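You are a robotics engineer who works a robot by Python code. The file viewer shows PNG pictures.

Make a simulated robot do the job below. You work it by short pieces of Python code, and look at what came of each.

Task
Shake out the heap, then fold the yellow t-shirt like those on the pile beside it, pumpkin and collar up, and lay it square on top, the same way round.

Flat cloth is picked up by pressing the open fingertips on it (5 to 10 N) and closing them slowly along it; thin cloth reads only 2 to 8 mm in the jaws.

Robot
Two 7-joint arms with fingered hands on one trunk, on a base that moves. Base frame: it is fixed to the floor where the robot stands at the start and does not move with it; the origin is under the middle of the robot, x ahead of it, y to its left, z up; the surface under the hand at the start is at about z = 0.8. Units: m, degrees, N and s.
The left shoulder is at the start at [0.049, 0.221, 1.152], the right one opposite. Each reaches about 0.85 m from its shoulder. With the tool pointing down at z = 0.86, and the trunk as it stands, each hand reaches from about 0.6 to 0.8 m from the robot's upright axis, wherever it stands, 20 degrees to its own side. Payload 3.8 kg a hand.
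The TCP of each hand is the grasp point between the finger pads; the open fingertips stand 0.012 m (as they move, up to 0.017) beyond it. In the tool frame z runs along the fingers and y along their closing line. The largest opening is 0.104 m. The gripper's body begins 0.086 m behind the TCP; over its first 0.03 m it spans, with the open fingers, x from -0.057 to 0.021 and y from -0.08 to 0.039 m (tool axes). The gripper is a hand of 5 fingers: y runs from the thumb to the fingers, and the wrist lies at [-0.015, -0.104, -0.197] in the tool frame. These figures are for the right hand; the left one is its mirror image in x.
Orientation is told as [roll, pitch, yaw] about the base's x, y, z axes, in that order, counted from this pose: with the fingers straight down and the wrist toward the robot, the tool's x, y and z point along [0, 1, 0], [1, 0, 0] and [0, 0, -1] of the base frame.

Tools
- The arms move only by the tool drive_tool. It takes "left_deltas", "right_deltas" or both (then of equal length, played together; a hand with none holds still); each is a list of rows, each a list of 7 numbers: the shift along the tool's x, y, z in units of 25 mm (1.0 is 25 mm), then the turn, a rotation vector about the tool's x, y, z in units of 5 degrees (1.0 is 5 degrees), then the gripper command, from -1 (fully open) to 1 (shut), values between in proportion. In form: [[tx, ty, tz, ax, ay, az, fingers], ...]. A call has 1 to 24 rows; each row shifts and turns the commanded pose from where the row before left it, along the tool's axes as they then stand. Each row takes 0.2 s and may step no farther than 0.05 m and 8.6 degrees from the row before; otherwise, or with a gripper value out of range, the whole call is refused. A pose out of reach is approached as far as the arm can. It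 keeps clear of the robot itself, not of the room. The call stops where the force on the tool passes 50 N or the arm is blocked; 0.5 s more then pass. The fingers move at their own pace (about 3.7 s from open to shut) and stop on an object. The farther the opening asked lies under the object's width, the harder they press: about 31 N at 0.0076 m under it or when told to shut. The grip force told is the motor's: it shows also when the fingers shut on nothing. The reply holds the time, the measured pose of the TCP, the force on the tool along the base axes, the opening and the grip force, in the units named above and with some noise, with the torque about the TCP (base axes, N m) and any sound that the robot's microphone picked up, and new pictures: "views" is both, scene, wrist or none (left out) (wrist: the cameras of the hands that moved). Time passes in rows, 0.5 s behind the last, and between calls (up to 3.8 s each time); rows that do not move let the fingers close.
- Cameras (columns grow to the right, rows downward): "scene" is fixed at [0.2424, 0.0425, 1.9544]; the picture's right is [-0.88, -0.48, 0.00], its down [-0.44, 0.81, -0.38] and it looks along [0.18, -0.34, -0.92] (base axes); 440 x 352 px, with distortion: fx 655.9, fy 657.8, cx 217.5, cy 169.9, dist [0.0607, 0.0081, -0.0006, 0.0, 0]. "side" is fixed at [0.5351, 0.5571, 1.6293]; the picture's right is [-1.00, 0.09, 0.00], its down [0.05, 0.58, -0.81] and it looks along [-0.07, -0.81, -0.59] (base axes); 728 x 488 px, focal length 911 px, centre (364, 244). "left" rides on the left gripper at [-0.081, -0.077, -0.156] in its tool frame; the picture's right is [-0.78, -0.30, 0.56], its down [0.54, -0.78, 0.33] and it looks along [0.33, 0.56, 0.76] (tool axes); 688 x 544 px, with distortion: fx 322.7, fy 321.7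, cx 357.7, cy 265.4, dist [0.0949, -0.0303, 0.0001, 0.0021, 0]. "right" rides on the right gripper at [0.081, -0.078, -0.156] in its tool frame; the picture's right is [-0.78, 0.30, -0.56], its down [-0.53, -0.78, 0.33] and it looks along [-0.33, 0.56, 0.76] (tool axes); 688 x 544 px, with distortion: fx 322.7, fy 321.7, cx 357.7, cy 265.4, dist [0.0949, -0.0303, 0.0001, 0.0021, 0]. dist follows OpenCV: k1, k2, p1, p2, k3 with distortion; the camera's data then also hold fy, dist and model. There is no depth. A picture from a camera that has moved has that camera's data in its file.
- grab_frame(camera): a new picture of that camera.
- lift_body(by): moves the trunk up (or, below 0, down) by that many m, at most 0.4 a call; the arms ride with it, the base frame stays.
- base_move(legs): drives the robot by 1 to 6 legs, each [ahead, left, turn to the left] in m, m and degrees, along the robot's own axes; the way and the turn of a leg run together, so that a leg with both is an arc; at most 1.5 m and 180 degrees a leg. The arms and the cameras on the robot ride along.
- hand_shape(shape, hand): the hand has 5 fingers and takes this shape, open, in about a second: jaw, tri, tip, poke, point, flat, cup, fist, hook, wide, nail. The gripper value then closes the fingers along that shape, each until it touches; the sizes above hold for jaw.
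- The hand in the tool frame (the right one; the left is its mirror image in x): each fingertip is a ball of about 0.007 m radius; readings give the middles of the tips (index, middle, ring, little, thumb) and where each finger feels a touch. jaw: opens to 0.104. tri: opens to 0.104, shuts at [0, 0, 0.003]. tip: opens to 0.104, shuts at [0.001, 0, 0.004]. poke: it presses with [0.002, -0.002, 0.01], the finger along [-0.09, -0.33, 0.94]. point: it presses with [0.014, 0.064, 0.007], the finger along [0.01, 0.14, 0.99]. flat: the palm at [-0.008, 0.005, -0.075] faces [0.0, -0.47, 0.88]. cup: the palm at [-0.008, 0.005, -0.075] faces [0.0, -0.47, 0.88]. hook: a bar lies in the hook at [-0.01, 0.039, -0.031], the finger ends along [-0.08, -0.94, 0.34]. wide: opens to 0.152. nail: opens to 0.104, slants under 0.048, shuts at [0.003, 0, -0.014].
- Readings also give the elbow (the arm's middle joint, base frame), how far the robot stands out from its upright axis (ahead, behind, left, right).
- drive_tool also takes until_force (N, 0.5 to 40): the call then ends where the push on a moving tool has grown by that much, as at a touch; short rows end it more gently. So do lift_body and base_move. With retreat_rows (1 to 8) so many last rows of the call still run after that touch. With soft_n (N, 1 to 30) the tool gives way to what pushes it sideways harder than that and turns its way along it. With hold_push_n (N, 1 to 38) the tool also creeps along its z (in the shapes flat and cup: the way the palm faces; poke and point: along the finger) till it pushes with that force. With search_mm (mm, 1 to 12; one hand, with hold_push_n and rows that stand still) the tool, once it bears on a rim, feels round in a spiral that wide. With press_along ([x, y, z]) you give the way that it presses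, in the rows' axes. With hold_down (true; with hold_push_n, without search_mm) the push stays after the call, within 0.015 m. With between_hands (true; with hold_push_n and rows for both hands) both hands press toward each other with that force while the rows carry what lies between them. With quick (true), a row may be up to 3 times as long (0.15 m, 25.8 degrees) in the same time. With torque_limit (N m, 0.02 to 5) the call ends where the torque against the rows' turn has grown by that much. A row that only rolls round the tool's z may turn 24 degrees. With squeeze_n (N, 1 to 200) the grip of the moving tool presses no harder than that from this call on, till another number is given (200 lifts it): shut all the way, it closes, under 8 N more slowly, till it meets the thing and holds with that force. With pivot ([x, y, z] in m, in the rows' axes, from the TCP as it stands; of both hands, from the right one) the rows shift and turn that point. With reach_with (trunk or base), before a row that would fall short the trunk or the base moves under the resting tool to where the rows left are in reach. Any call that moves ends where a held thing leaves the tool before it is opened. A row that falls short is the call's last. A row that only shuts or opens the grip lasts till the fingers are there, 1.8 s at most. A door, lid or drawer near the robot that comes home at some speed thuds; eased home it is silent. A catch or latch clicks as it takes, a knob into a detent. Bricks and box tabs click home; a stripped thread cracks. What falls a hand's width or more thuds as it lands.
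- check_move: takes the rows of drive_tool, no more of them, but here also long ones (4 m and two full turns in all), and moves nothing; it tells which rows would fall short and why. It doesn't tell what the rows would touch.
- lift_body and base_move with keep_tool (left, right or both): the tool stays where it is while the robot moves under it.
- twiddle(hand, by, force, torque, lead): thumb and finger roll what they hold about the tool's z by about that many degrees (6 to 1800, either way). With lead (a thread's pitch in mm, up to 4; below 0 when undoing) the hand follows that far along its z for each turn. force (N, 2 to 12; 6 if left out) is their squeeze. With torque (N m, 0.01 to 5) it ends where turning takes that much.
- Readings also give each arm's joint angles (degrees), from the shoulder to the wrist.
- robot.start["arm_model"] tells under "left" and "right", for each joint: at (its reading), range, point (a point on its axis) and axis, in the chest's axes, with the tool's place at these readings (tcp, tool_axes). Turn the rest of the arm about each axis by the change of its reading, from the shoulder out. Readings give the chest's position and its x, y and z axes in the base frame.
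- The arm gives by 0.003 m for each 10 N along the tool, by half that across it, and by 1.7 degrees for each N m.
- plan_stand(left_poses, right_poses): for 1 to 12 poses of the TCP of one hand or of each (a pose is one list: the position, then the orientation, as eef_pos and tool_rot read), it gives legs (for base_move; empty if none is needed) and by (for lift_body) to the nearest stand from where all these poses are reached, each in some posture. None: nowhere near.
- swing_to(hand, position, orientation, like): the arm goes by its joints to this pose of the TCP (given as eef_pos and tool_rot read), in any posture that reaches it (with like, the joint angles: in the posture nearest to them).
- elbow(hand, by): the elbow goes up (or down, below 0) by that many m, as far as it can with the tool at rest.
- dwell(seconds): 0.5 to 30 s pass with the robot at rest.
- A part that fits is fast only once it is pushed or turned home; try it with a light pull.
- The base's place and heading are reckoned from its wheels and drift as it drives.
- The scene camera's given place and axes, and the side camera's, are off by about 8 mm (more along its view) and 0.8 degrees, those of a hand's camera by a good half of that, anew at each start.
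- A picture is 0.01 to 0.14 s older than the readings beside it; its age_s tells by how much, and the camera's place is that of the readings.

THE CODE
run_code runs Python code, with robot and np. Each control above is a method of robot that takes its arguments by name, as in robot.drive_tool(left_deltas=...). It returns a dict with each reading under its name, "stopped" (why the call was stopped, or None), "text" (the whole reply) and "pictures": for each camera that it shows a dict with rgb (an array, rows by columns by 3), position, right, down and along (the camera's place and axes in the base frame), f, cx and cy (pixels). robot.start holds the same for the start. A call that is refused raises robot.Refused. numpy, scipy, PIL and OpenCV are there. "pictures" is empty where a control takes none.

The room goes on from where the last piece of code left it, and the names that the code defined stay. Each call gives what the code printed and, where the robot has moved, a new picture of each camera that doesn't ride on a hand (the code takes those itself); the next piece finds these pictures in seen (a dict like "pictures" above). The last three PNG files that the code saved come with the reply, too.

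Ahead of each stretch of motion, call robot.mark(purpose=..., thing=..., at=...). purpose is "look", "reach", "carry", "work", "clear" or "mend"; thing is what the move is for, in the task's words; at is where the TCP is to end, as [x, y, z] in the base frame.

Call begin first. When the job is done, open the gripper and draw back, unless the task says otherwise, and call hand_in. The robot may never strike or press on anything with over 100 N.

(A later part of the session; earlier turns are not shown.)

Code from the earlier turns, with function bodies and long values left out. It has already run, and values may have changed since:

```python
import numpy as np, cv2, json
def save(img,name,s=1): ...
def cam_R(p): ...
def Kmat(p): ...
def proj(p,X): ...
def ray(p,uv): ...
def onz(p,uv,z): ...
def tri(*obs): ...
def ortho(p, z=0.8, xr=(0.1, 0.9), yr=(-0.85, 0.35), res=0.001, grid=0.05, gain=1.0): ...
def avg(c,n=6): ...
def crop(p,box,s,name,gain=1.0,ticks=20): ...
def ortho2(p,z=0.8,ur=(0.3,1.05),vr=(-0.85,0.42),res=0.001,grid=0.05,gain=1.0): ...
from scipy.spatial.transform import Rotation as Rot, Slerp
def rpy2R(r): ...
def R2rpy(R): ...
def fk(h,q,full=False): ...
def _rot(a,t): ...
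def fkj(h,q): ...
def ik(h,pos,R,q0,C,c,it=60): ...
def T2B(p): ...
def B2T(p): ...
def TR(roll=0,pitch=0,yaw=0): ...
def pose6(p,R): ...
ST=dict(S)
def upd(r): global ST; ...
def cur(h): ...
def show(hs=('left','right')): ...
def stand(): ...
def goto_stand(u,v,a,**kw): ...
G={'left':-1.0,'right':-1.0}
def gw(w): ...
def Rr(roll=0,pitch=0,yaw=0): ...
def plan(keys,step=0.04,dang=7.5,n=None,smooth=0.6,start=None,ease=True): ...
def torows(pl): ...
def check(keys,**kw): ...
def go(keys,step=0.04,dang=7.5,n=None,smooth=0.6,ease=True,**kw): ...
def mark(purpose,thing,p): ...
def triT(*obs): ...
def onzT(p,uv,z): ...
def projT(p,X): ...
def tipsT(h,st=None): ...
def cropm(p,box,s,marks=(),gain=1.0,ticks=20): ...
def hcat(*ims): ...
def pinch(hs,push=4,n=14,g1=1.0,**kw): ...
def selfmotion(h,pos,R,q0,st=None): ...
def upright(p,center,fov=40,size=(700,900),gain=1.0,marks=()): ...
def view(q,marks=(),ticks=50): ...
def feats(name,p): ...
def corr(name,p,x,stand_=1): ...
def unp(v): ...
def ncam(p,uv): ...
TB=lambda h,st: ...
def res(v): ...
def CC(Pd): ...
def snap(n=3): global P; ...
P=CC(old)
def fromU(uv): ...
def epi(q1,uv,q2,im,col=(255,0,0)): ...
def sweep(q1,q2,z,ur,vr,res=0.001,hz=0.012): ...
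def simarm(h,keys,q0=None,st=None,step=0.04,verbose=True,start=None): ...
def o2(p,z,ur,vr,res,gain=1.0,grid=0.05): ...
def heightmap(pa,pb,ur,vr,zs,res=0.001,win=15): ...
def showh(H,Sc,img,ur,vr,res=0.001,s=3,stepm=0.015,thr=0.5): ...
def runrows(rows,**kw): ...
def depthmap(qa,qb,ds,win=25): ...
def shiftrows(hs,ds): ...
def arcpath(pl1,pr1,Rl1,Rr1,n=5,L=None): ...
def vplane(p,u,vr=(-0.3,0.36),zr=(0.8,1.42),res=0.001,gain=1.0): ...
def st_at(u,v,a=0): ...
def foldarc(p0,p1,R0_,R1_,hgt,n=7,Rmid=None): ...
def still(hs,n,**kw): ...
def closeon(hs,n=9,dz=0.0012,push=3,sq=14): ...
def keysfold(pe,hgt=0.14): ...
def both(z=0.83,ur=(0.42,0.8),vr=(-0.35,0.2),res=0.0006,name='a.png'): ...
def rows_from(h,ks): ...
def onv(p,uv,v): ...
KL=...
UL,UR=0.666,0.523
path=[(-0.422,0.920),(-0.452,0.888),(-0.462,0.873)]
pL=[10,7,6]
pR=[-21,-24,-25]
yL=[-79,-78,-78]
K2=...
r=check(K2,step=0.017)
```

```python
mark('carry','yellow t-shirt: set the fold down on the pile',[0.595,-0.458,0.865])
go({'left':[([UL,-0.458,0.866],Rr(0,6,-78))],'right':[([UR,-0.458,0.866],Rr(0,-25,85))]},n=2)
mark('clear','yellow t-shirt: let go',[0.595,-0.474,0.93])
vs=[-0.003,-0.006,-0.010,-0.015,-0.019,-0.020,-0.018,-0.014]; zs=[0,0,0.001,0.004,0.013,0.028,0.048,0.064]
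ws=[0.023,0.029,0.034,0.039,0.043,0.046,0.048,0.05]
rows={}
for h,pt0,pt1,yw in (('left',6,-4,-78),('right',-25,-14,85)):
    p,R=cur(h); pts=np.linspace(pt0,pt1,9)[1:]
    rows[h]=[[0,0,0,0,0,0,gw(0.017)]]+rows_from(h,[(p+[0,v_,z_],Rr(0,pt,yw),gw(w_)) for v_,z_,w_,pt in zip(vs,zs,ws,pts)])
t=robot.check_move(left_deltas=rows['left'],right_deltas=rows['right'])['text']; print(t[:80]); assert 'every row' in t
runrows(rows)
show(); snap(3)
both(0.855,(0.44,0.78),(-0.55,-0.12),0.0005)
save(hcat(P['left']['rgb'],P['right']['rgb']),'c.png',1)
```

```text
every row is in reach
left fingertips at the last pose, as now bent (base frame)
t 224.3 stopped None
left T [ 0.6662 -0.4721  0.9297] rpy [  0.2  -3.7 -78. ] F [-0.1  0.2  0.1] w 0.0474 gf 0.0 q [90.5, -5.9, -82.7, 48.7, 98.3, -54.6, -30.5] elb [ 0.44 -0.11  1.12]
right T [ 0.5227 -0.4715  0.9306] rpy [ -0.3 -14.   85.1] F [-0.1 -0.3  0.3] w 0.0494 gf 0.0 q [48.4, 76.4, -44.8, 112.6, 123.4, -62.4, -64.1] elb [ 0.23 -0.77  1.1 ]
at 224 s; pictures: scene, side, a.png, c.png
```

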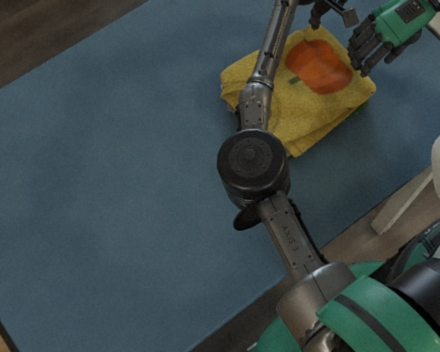

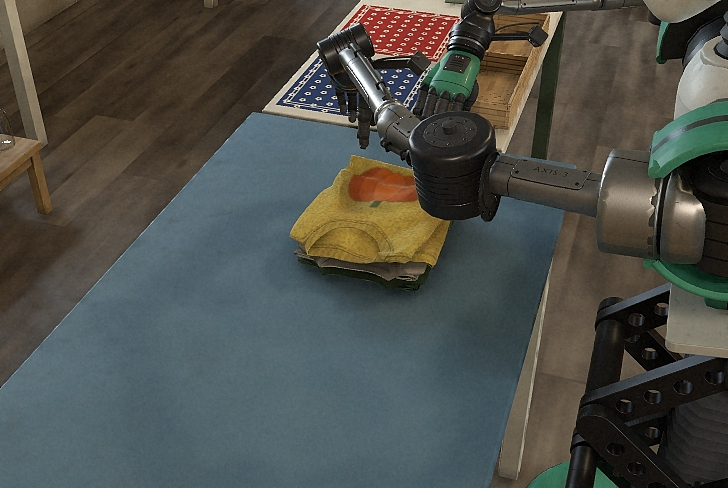

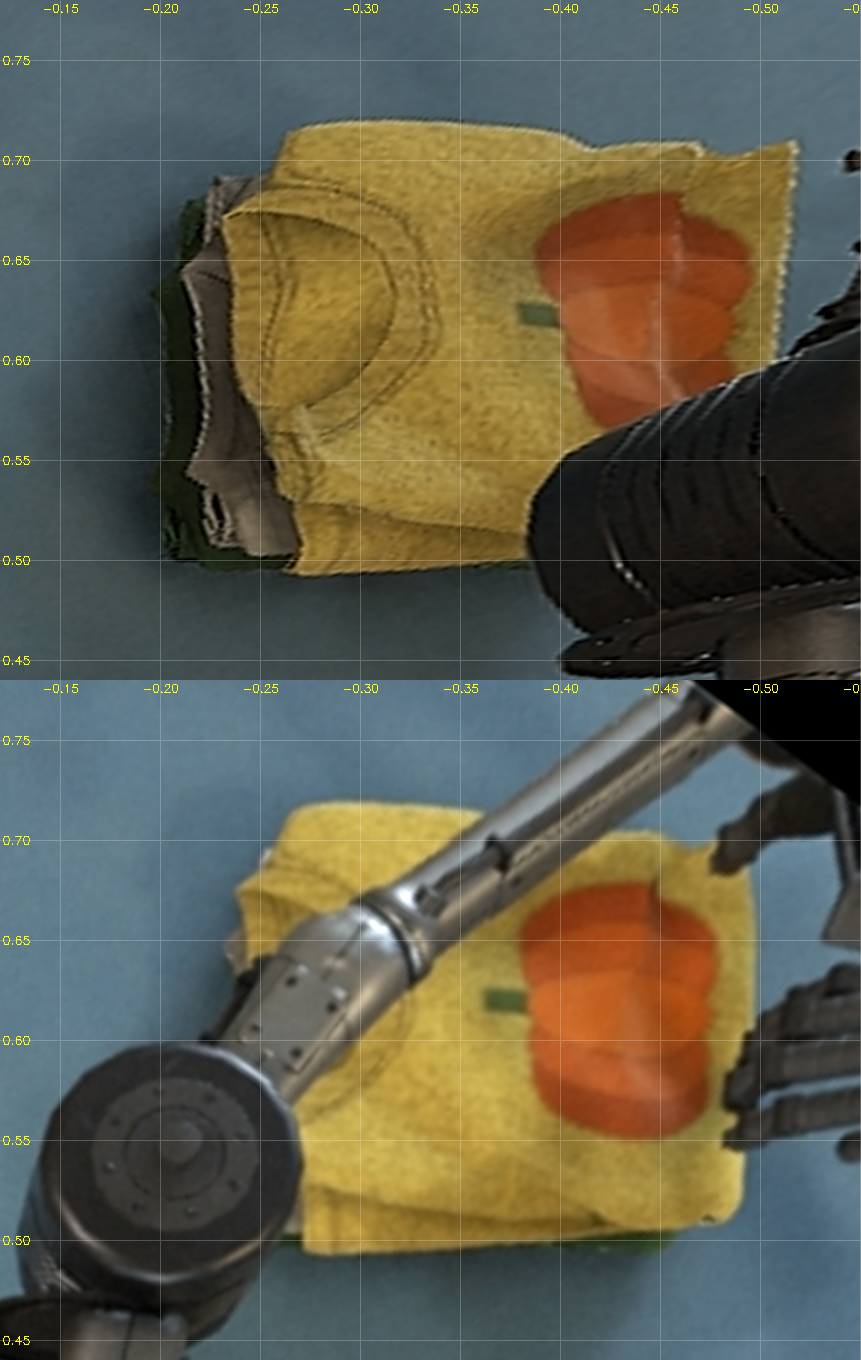

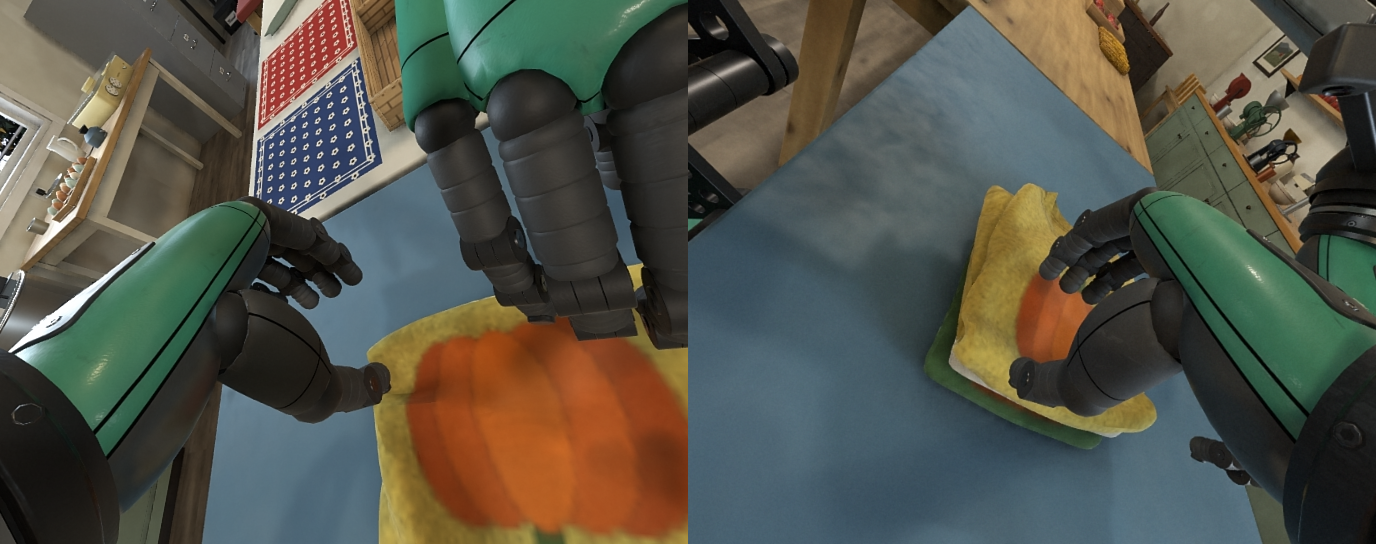

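```python
save(hcat(crop(P['side'],(280,140,470,300),5,None)),'a.png')
crop(P['scene'],(205,10,390,170),5.5,'b.png',gain=1.5)
crop(P['right'],(220,160,500,460),3.3,'c.png')
```

```text
at 224 s; pictures: a.png, b.png, c.png
```

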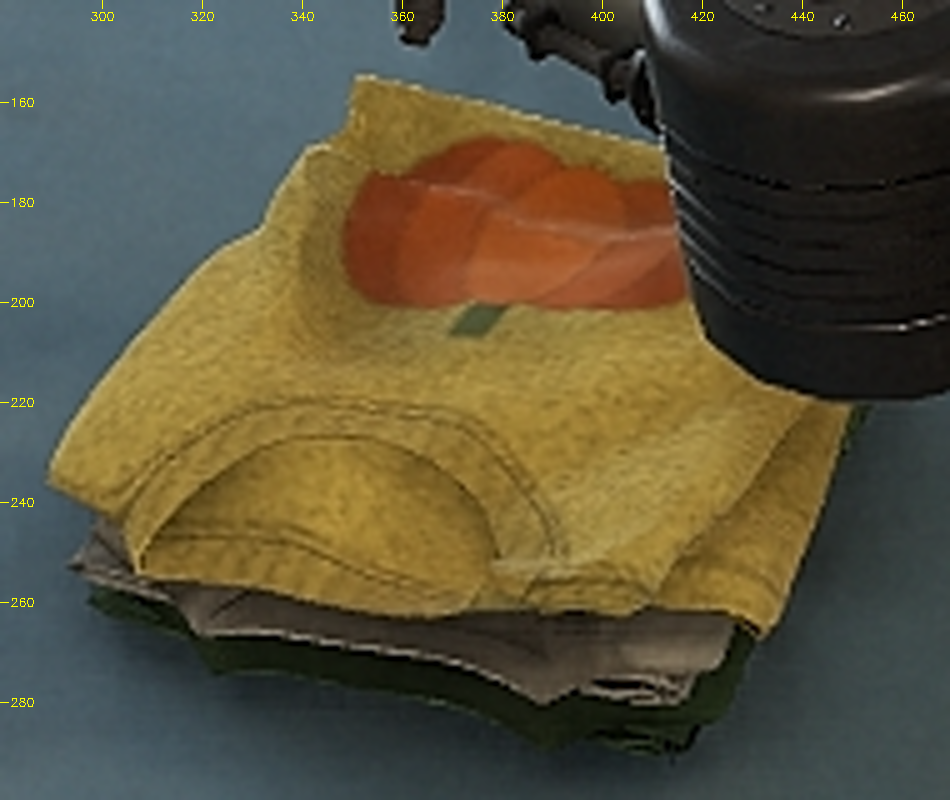

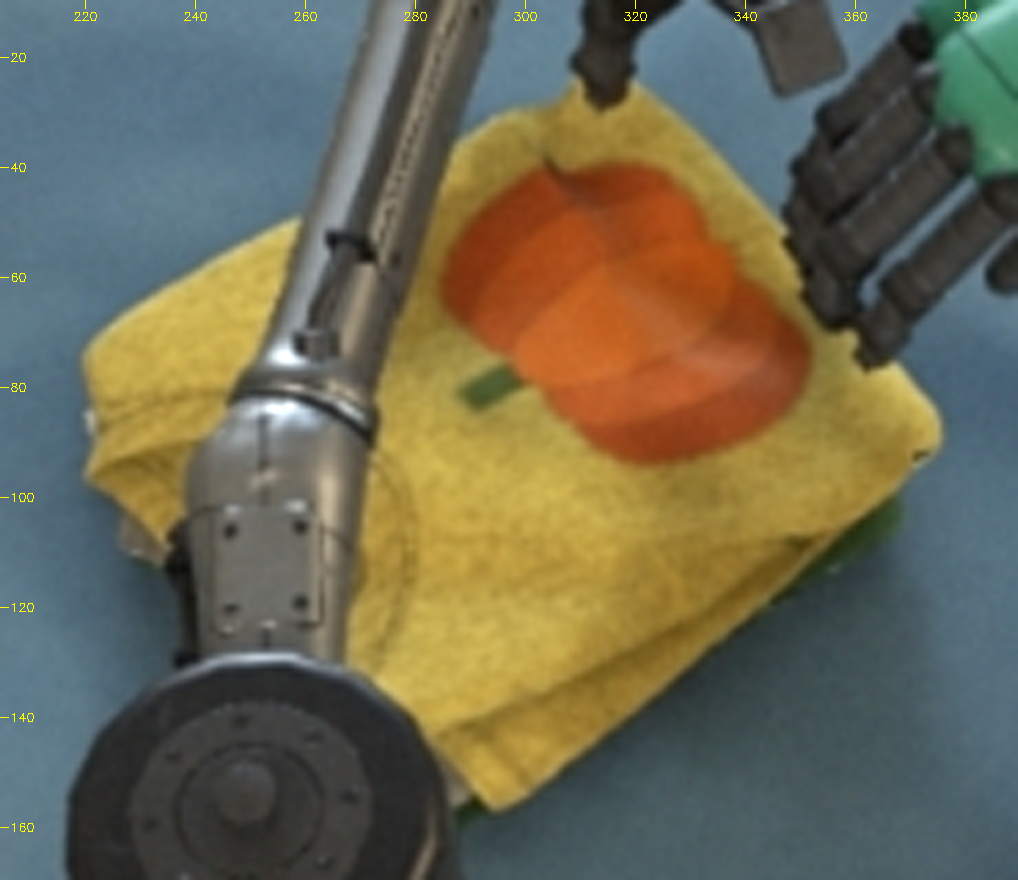

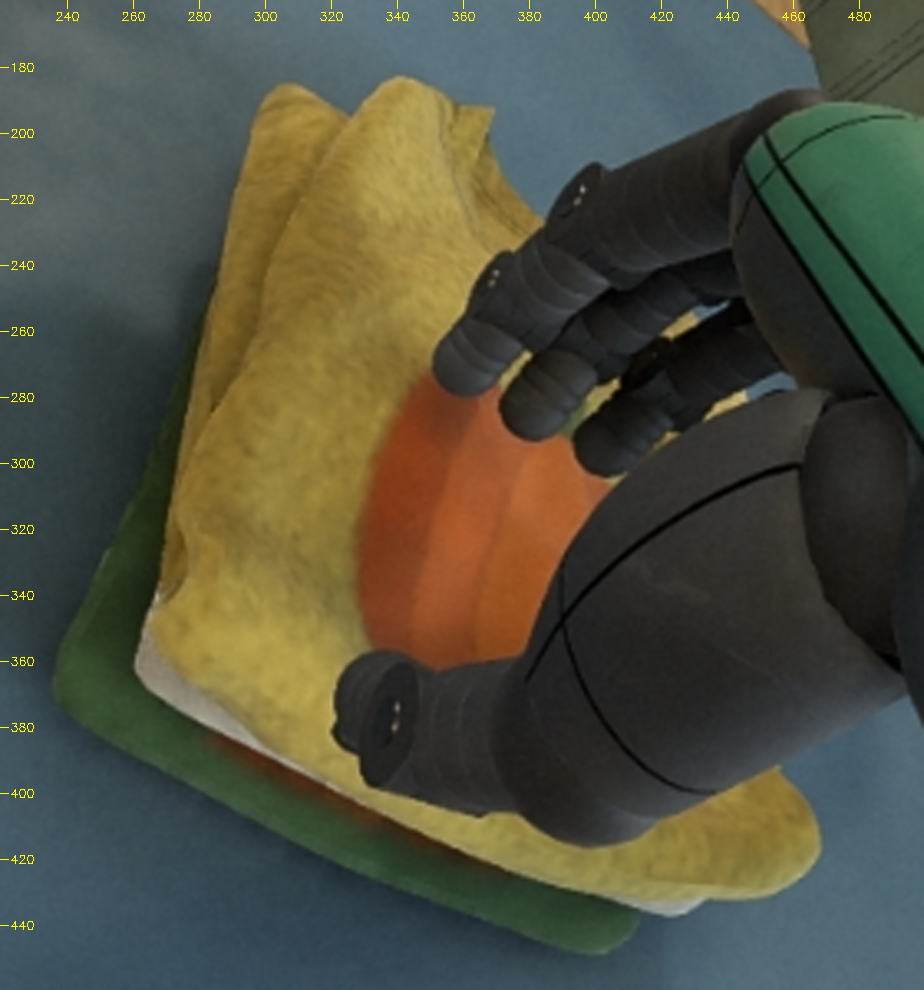

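```python
S_,C_=P['side'],P['scene']
for nm,a,b in [('far collar tip',(307,254),(220.5,96)),('far shoulder',(290,236),(220,74)),('stem tip',(372,206.5),(289.5,82.5)),('stem base',(377,200.5),(298,77)),
               ('hem near corner',(432,267),(294,157)),('pumpkin far crease',(355,174),(304,39.5)),('pumpkin notch',(393,173.5),(332.5,53)),('far fold corner',(351.5,155),(316,22))]:
    print(nm,triT((S_,a),(C_,b)))
ur,vr=(0.47,0.74),(-0.52,-0.22)
zs=np.arange(0.83,0.90,0.002)
Hm,Sc=heightmap(P['side'],P['scene'],ur,vr,zs,win=19)
save(showh(Hm,Sc,ortho2(P['scene'],0.86,ur,vr,0.001,0,gain=1.5),ur,vr,thr=0.45),'a.png')
Hm,Sc=heightmap(P['side'],P['right'],ur,vr,zs,win=19)
save(showh(Hm,Sc,ortho2(P['right'],0.86,ur,vr,0.001,0),ur,vr,thr=0.45),'b.png')
```

```text
far collar tip (array([ 0.6776, -0.2418,  0.8473]), array([0.0012, 0.0012]))
far shoulder (array([ 0.7147, -0.2679,  0.8527]), array([0.0006, 0.0006]))
stem tip (array([ 0.615 , -0.3548,  0.8722]), array([0.0011, 0.0011]))
stem base (array([ 0.6148, -0.376 ,  0.8702]), array([0.0006, 0.0006]))
hem near corner (array([ 0.4978, -0.275 ,  0.8454]), array([0.0002, 0.0002]))
pumpkin far crease (array([ 0.6728, -0.4384,  0.8693]), array([0.001, 0.001]))
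pumpkin notch (array([ 0.6175, -0.4644,  0.8668]), array([0.0008, 0.0008]))
far fold corner (array([ 0.6899, -0.4783,  0.8774]), array([0.0046, 0.0046]))
at 224 s; pictures: a.png, b.png
```

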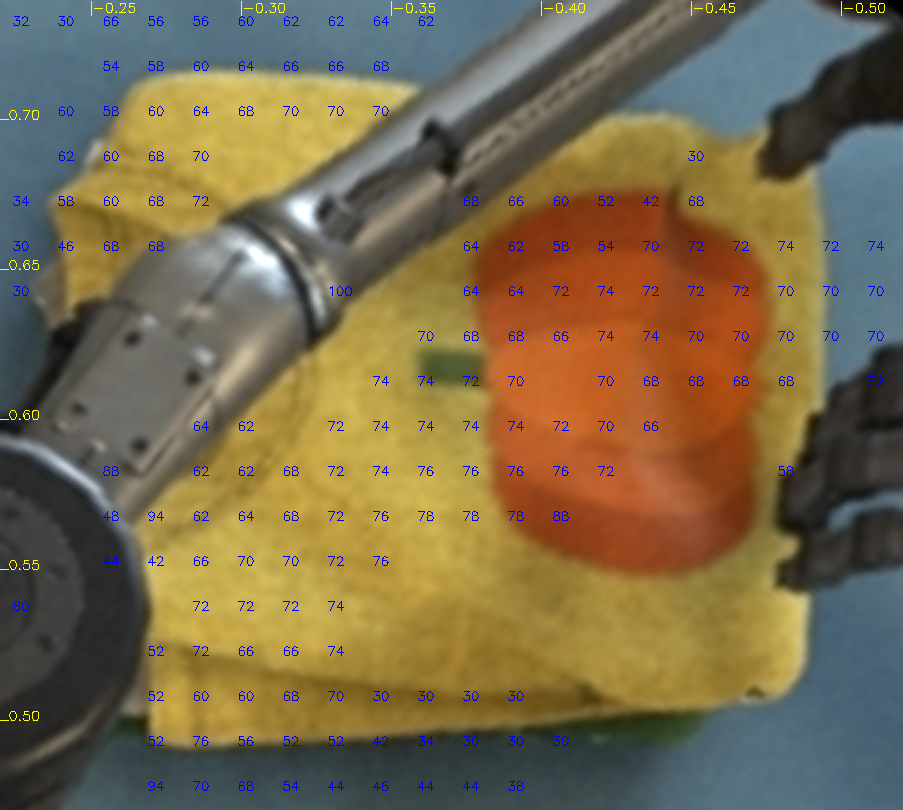

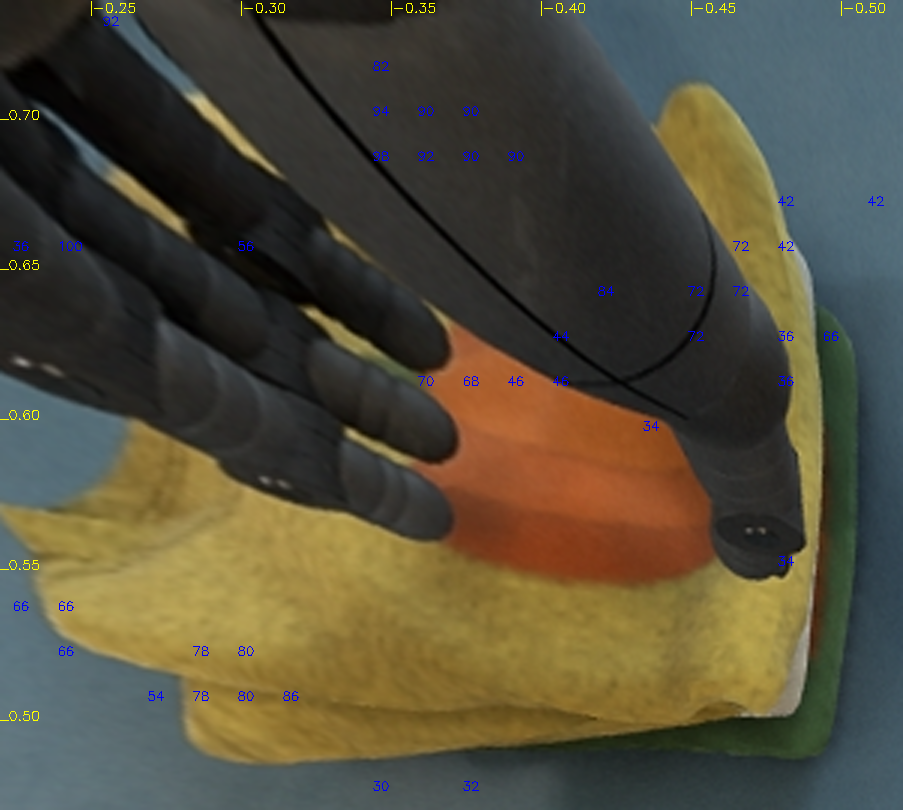

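```python
k={'left':[([0.675,-0.40,0.965],Rr(0,-9,-76),-0.2),([0.64,-0.17,0.97],Rr(0,-18,-60),-0.8),([0.55,0.02,0.95],Rr(0,-25,-38),-1)]}
r=check(k,step=0.04); simarm('left',k['left']); assert 'every row' in r['text']
mark('clear','yellow t-shirt: draw the left hand back',[0.55,0.02,0.95])
go(k,step=0.04)
show(); snap(4); B4=dict(P)
both(0.86,(0.44,0.78),(-0.55,-0.12),0.0005)
save(hcat(crop(P['side'],(280,140,470,300),4,None),crop(P['scene'],(205,10,390,170),4,None,gain=1.5)),'b.png')
```

```text
15 rows; every row is in reach
left fingertips at the last pose, as now bent (base frame): [[0.515, -0.24, 0.957], [0.531, -0.233, 0.957], [0.545, -0.225, 0.96], [0.556, -0.215, 0.972], [0.495, -0.186, 0.93]]
left worst 0.0002 q [ 74. 103. -81. 126. 129. -19. -49.] elbow [0.12 0.24 1.17]
t 228.0 stopped None
left T [0.549  0.0197 0.9476] rpy [ -0.2 -25.4 -37.7] F [-0.3  0.5  0.4] w 0.0998 gf 0.1 q [74.2, 103.4, -82.0, 126.1, 131.0, -18.4, -50.8] elb [0.11 0.24 1.17]
right T [ 0.5233 -0.4724  0.9304] rpy [ -0.3 -14.1  85.1] F [-0.  -0.2  0.5] w 0.0496 gf 0.0 q [48.5, 76.6, -44.7, 112.6, 123.6, -62.4, -64.1] elb [ 0.23 -0.77  1.1 ]
at 228 s; pictures: scene, side, a.png, b.png
```

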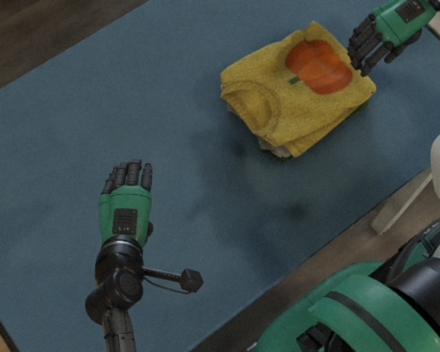

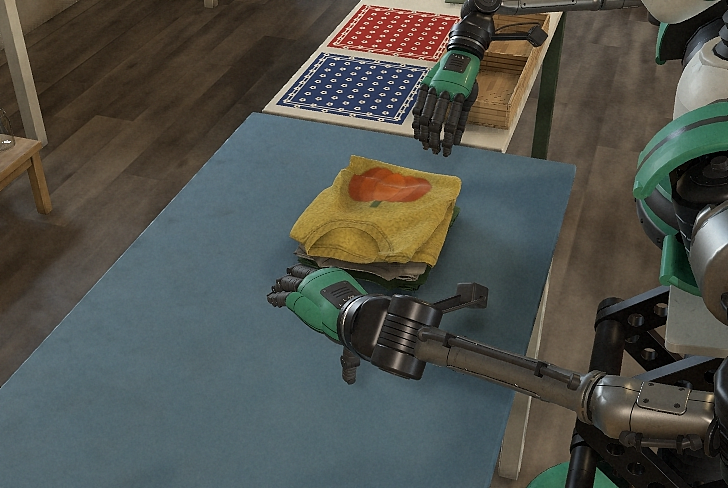

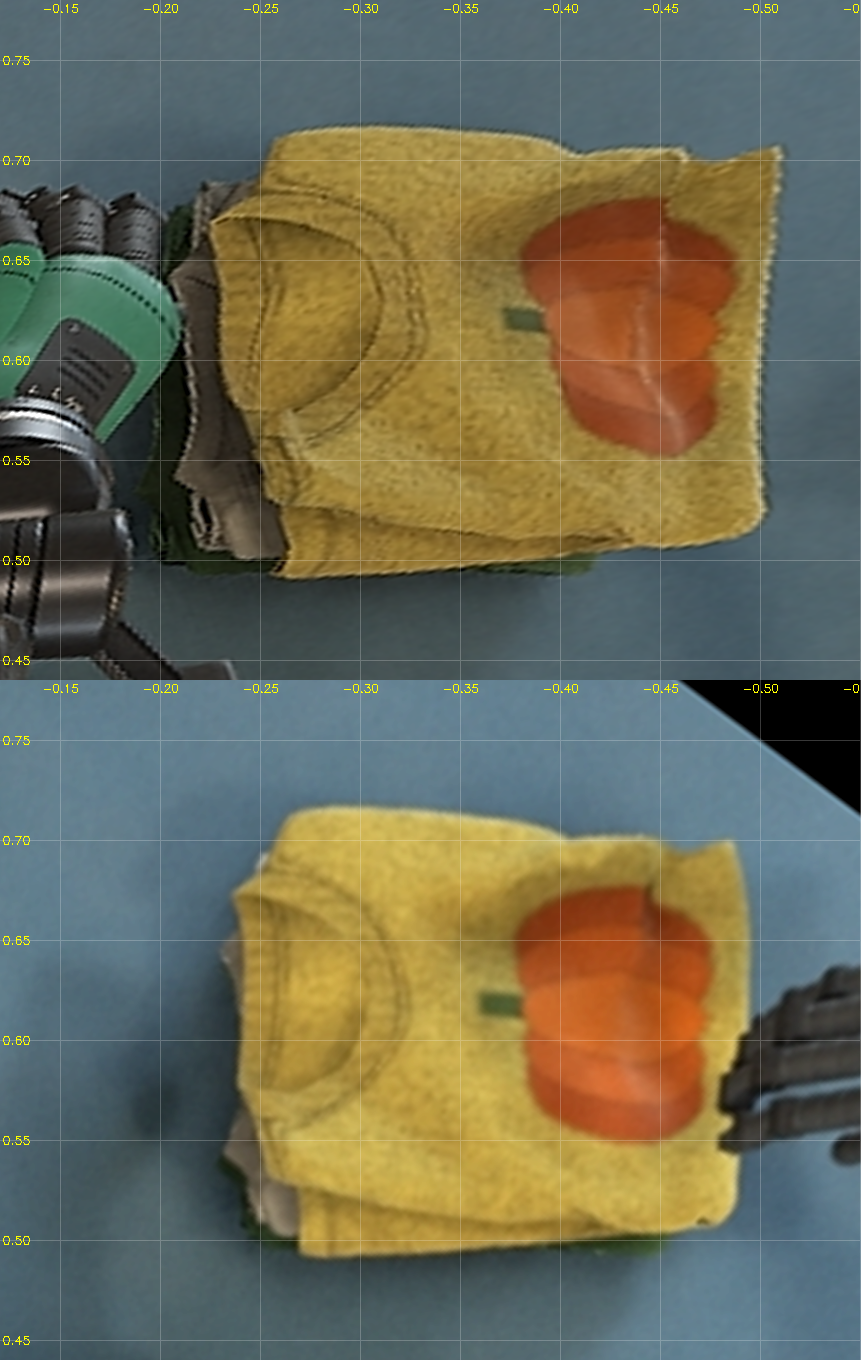

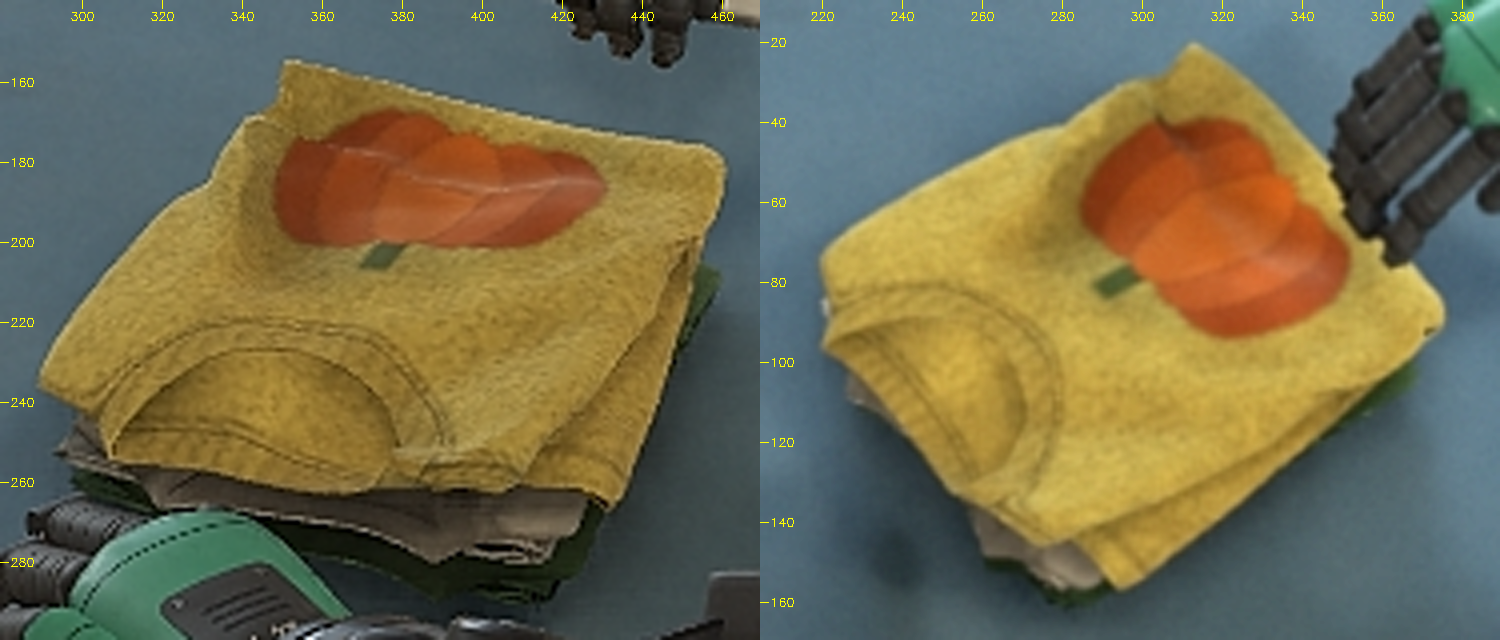

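```python
PALM=np.array([-0.008,0.005,-0.075])
def tcp_for(palm,R): return np.array(palm)-R@PALM
Rf=Rr(0,-28,85); print('palm normal',(Rf@np.array([0,-0.47,0.88])).round(3))
hov=tcp_for([0.592,-0.41,0.90],Rf); low=tcp_for([0.592,-0.41,0.85],Rf); print(hov.round(3),low.round(3))
k={'right':[(tcp_for([0.575,-0.43,0.94],Rr(0,-25,85)),Rr(0,-25,85)),(hov,Rf),(low,Rf)]}
r=check(k); simarm('right',k['right']); assert 'every row' in r['text']
mark('reach','yellow t-shirt: smooth it flat',hov)
r=upd(robot.hand_shape(shape='flat',hand='right')); G['right']=-1.0; print(r['text'][:900])
go({'right':k['right'][:2]},step=0.03)
show(['right']); print(np.round(tipsT('right'),3)); snap(2)
save(hcat(crop(P['side'],(270,70,520,300),3,None),crop(P['scene'],(205,0,440,170),3.2,None,gain=1.5)),'b.png')
save(P['right']['rgb'],'c.png')
```

```text
palm normal [-0.    -0.002 -0.998]
[ 0.587 -0.379  0.831] [ 0.587 -0.379  0.781]
7 rows; every row is in reach
right fingertips at the last pose, as now bent (base frame): [[0.383, -0.559, 0.792], [0.398, -0.568, 0.792], [0.411, -0.577, 0.795], [0.423, -0.588, 0.807], [0.36, -0.613, 0.762]]
right worst 0.0 q [ 41.  47. -51.  84. 123. -56. -86.] elbow [ 0.29 -0.69  0.98]
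t: 228.9
left_eef_pos: [0.5068, -0.2114, 0.9475]
left_tool_rot: [-0.2, -25.3, -62.5]
left_wrist_force: [-0.2, 0.5, 0.6]
left_moment: [0.03, 0.01, 0.01]
left_width: 0.0998
left_grip_force: 0.1
left_shape: jaw
left_fingertips: [[-0.0053, 0.0578, 0.0032], [0.0107, 0.0588, 0.0042], [0.028, 0.0601, 0.0001], [0.0416, 0.0543, -0.0168], [0.0003, -0.0604, 0.0012]]
left_joint angles: [74.2, 103.3, -81.9, 126.0, 130.9, -18.4, -50.7]
left_elbow: [0.204, 0.169, 1.17]
right_eef_pos: [0.2778, -0.6475, 0.9303]
right_tool_rot: [-0.3, -14.1, 60.4]
right_wrist_force: [0.4, -0.2, 0.8]
right_moment: [-0.05, 0.06, 0.04]
right_width: 0.096
right_grip_force: 0.1
right_shape: flat
right_fingertips: [[0.0112, 0.0932, -0.022], [-0.0099, 0.0999, -0.0131], [-0.0323, 0.0944, -0.0214], [-0.0546, 0.0709, -0.0309], [0.0469, 0.0537, -0.046]]
right_joint angles: [48.4, 76.5, -44.7, 112.6, 123.6, -62.4, -64.1]
right_elbow:
t 230.7 stopped None
right T [ 0.5861 -0.3788  0.8306] rpy [  0.3 -27.8  85. ] F [ 0.2 -0.5  0.5] w 0.0 gf 0.1 q [44.3, 51.0, -50.2, 90.8, 122.6, -56.3, -78.6] elb [ 0.29 -0.71  1.  ]
[[ 0.581 -0.304  0.897]
 [ 0.605 -0.295  0.896]
 [ 0.626 -0.306  0.897]
 [ 0.645 -0.334  0.897]
 [ 0.548 -0.347  0.899]]
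at 231 s; pictures: scene, side, b.png, c.png
```

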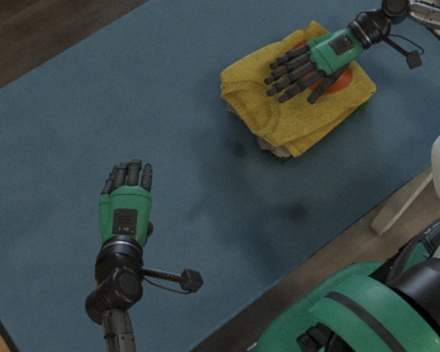

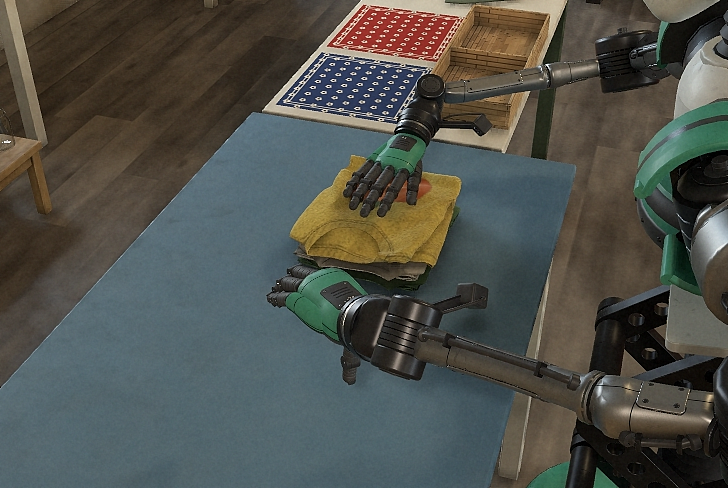

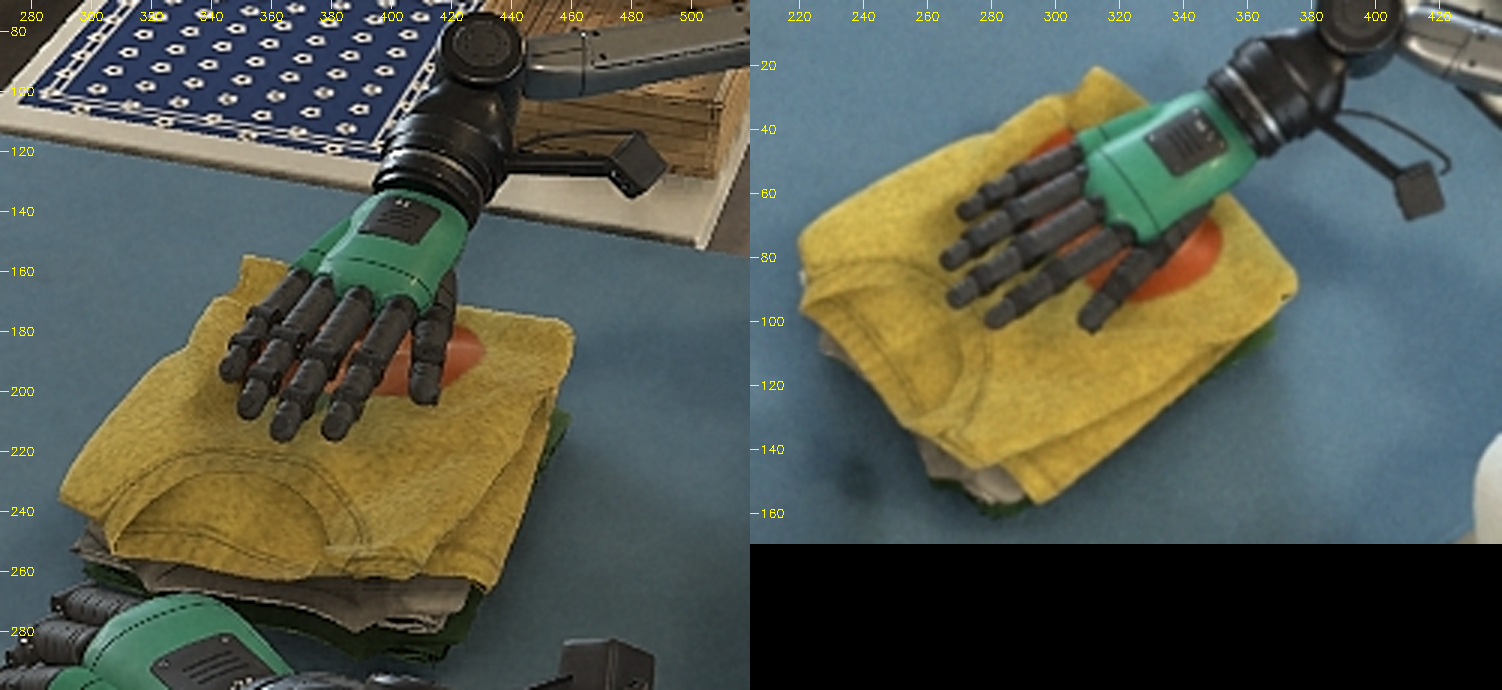

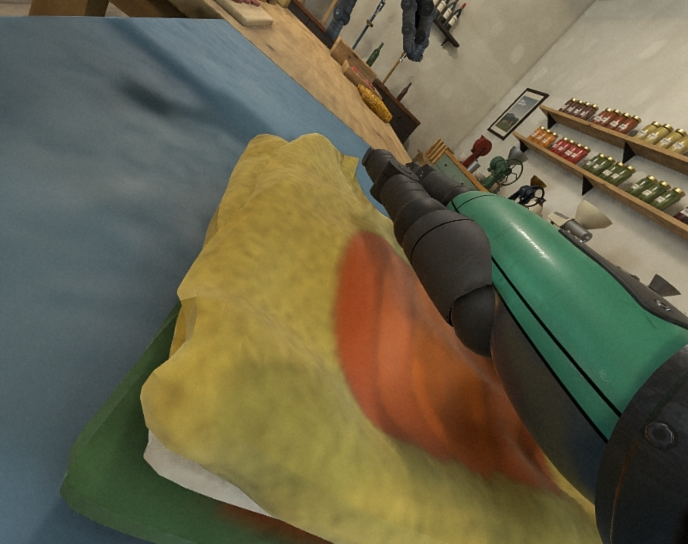

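```python
p,R=cur('right')
def piv(p,R,c,deg):
    Q=Rot.from_euler('z',deg,degrees=True).as_matrix(); c=np.array([c[0],c[1],p[2]]); return c+Q@(p-c),Q@R
p1=p+[0,0,-0.031]; p2,R2=piv(p1,Rf,(0.60,-0.49),5.0)
mark('work','yellow t-shirt: smooth it flat and square',p2)
go({'right':[(p1,Rf)]},n=4)
show(['right']); F0=B2T(ST['right_wrist_force'])
go({'right':[(p2,R2)]},n=4)
show(['right']); print(np.round(tipsT('right'),3)); snap(3)
both(0.86,(0.44,0.78),(-0.55,-0.12),0.0005)
save(P['right']['rgb'],'c.png')
```

```text
t 232.2 stopped None
right T [ 0.5865 -0.379   0.8003] rpy [ -0.1 -28.2  85.1] F [-0.1 -0.5  1.8] w 0.0 gf 0.0 q [41.8, 48.6, -49.8, 86.8, 122.5, -56.3, -83.4] elb [ 0.29 -0.7   0.99]
t 233.4 stopped None
right T [ 0.5762 -0.3801  0.7997] rpy [  0.3 -28.   89.5] F [ 1.1 -0.3  1.4] w 0.0 gf 0.1 q [43.7, 48.4, -51.8, 85.5, 124.0, -60.4, -85.8] elb [ 0.3  -0.7   0.99]
[[ 0.566 -0.306  0.866]
 [ 0.588 -0.295  0.866]
 [ 0.611 -0.305  0.866]
 [ 0.632 -0.331  0.867]
 [ 0.537 -0.352  0.868]]
at 233 s; pictures: scene, side, a.png, c.png
```

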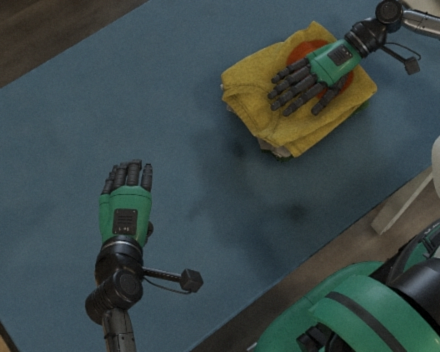

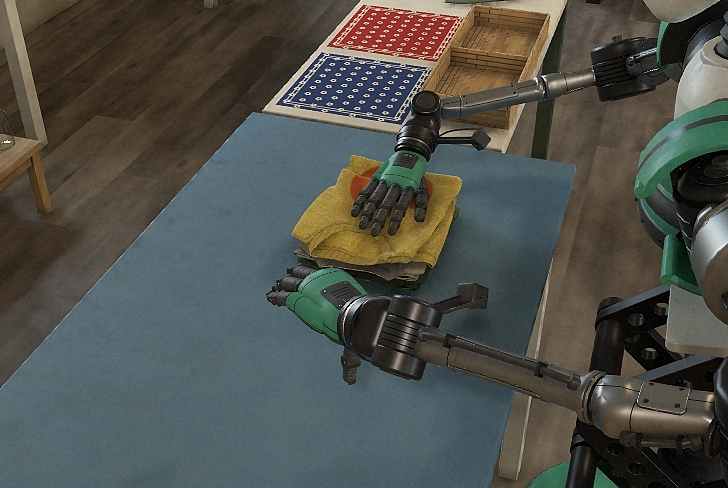

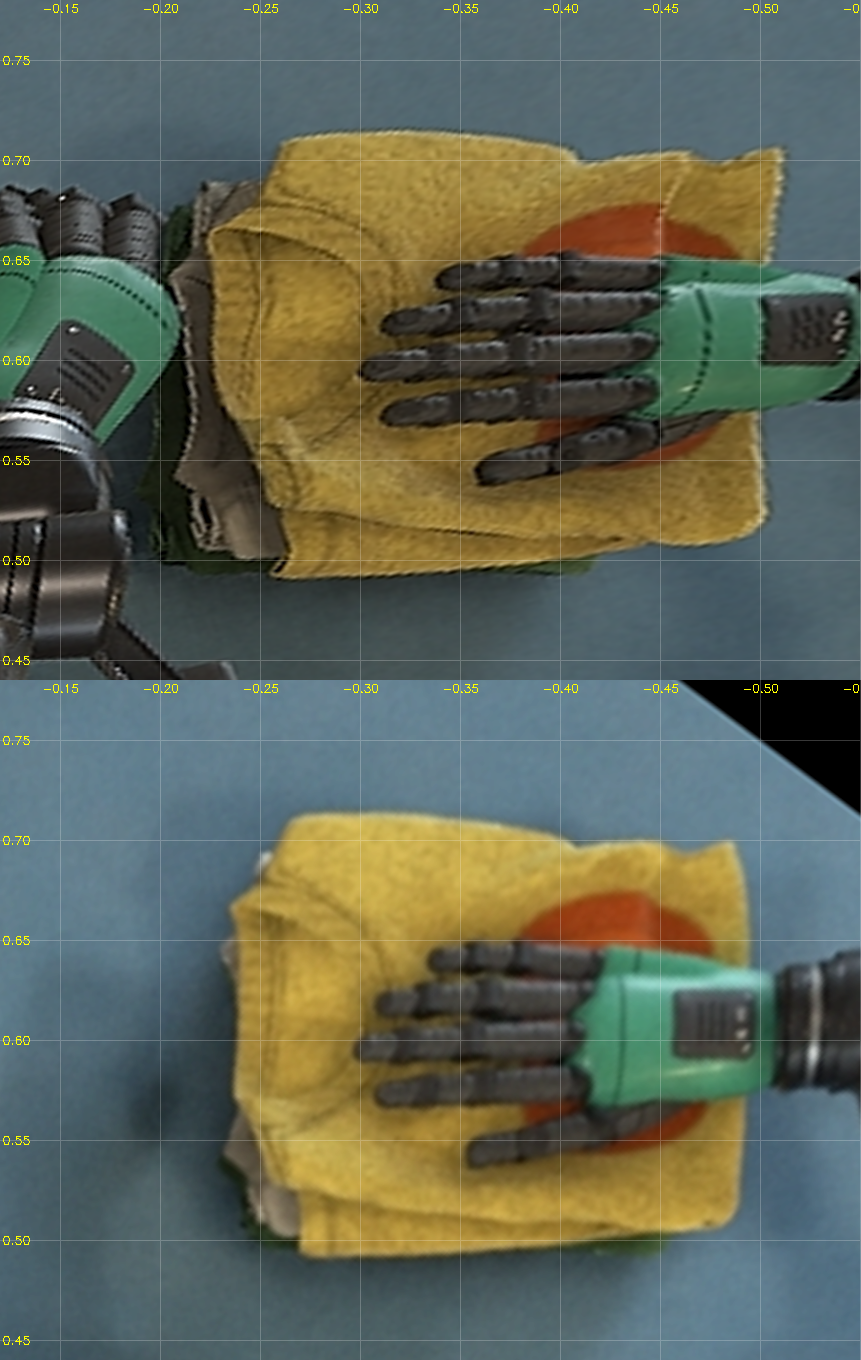

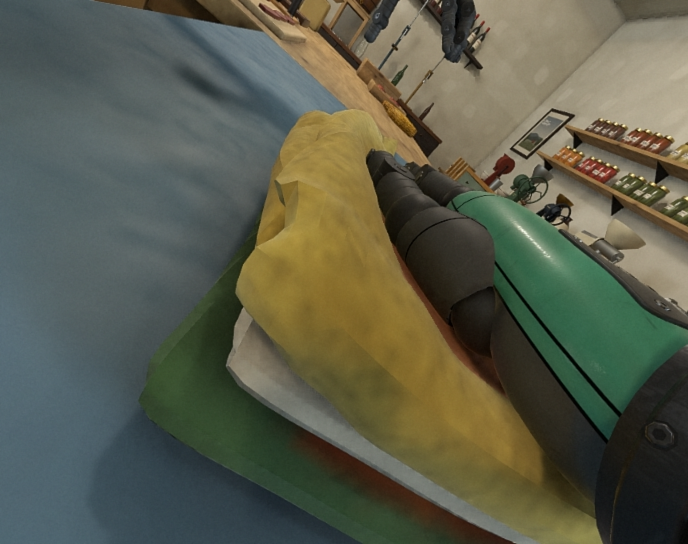

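```python
p,R=cur('right')
p3,R3=piv(p+[0,0,-0.005],R2,(0.59,-0.60),3.0)
mark('work','yellow t-shirt: smooth it flat and square',p3)
go({'right':[(p+[-0.002,0,-0.004],R2),(p3,R3)]},n=4)
show(['right']); print(np.round(tipsT('right'),3)); snap(3)
both(0.86,(0.44,0.78),(-0.55,-0.12),0.0005)
```

```text
t 234.7 stopped None
right T [ 0.5659 -0.3814  0.7957] rpy [  0.  -27.8  92.9] F [ 2.7 -0.2  3.7] w 0.0 gf 0.0 q [43.6, 48.2, -51.9, 85.1, 123.9, -63.3, -87.8] elb [ 0.3  -0.7   0.99]
[[ 0.551 -0.308  0.862]
 [ 0.573 -0.296  0.861]
 [ 0.595 -0.304  0.862]
 [ 0.618 -0.329  0.863]
 [ 0.525 -0.355  0.864]]
at 235 s; pictures: scene, side, a.png
```

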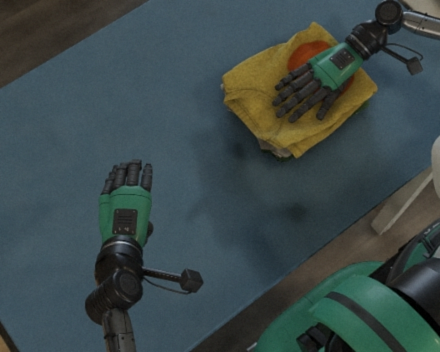

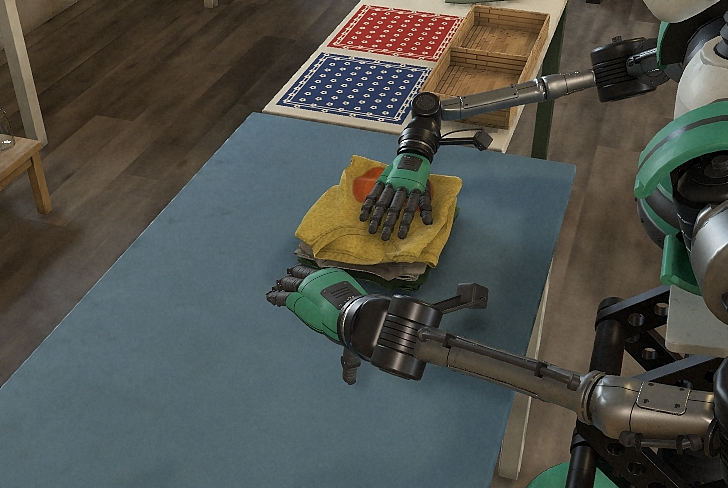

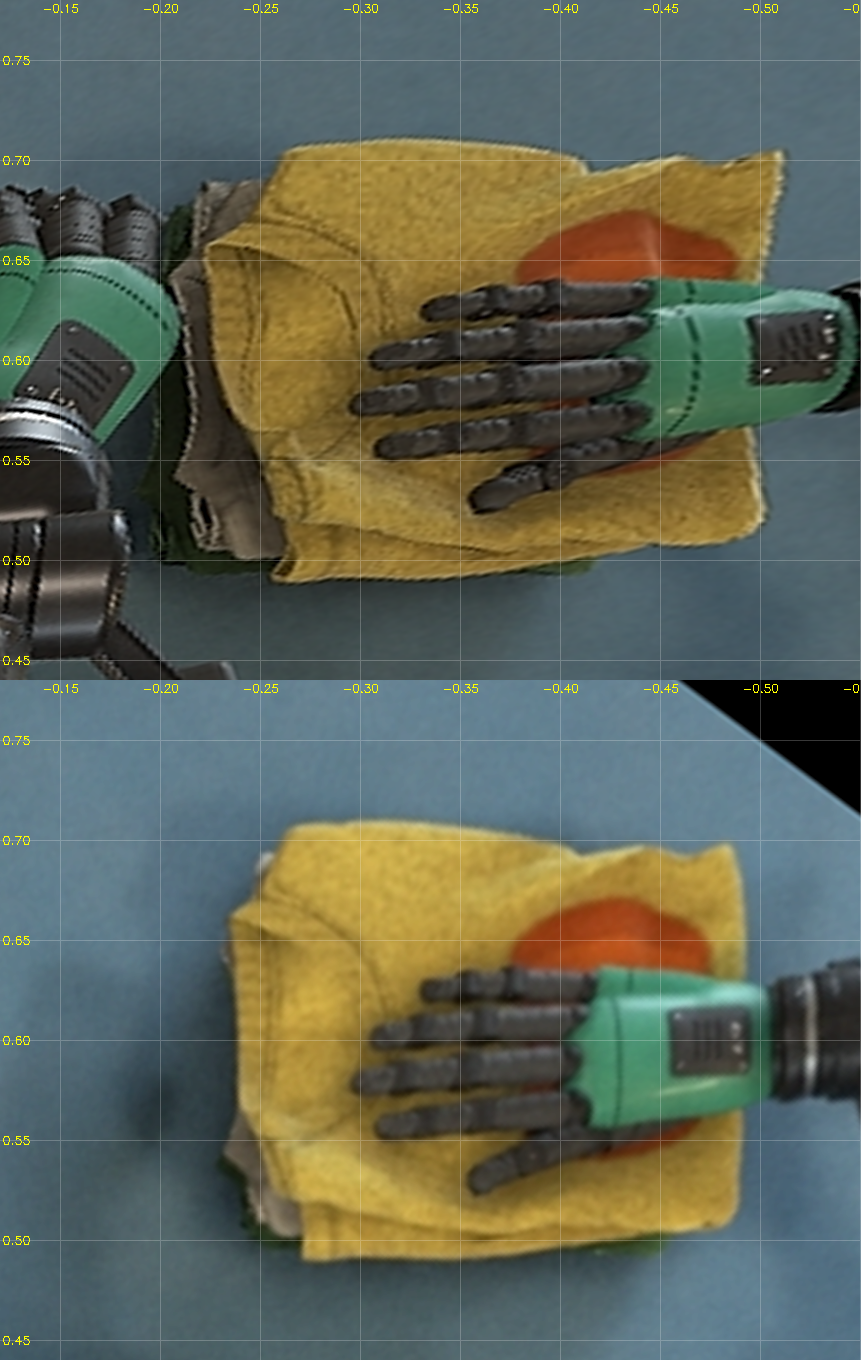

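```python
p,R=cur('right')
mark('work','yellow t-shirt: press it flat',p+[0,0,-0.008])
still(['right'],6,hold_push_n=12)
show(['right'])
p,R=cur('right')
mark('clear','yellow t-shirt',p+[0,0,0.05])
go({'right':[(p+[0,0,0.015],R),(p+[0.004,0,0.05],R)]},step=0.014)
show(['right']); snap(4)
both(0.86,(0.44,0.78),(-0.55,-0.12),0.0005)
save(P['right']['rgb'],'c.png')
Hm,Sc=heightmap(P['side'],P['scene'],ur,vr,zs,win=19)
save(showh(Hm,Sc,ortho2(P['scene'],0.86,ur,vr,0.001,0,gain=1.5),ur,vr,thr=0.45),'b.png')
```

```text
| left_mean force: [0.1, 0.62, 0.38] | right_mean force: [3.03, -1.67, 9.48]
t 236.6 stopped None
right T [ 0.5657 -0.3811  0.7931] rpy [  0.3 -27.8  92.9] F [ 3.5 -0.8 12.4] w 0.0 gf 0.0 q [43.5, 47.7, -51.9, 84.4, 123.8, -63.6, -88.0] elb [ 0.3  -0.69  0.99]
t 238.0 stopped None
right T [ 0.5686 -0.3816  0.8377] rpy [ -0.3 -27.7  93.2] F [ 0.3 -0.4  0.3] w 0.0 gf 0.2 q [45.6, 50.4, -49.8, 89.8, 123.5, -64.3, -82.2] elb [ 0.3 -0.7  1. ]
at 238 s; pictures: scene, side, a.png, c.png, b.png
```

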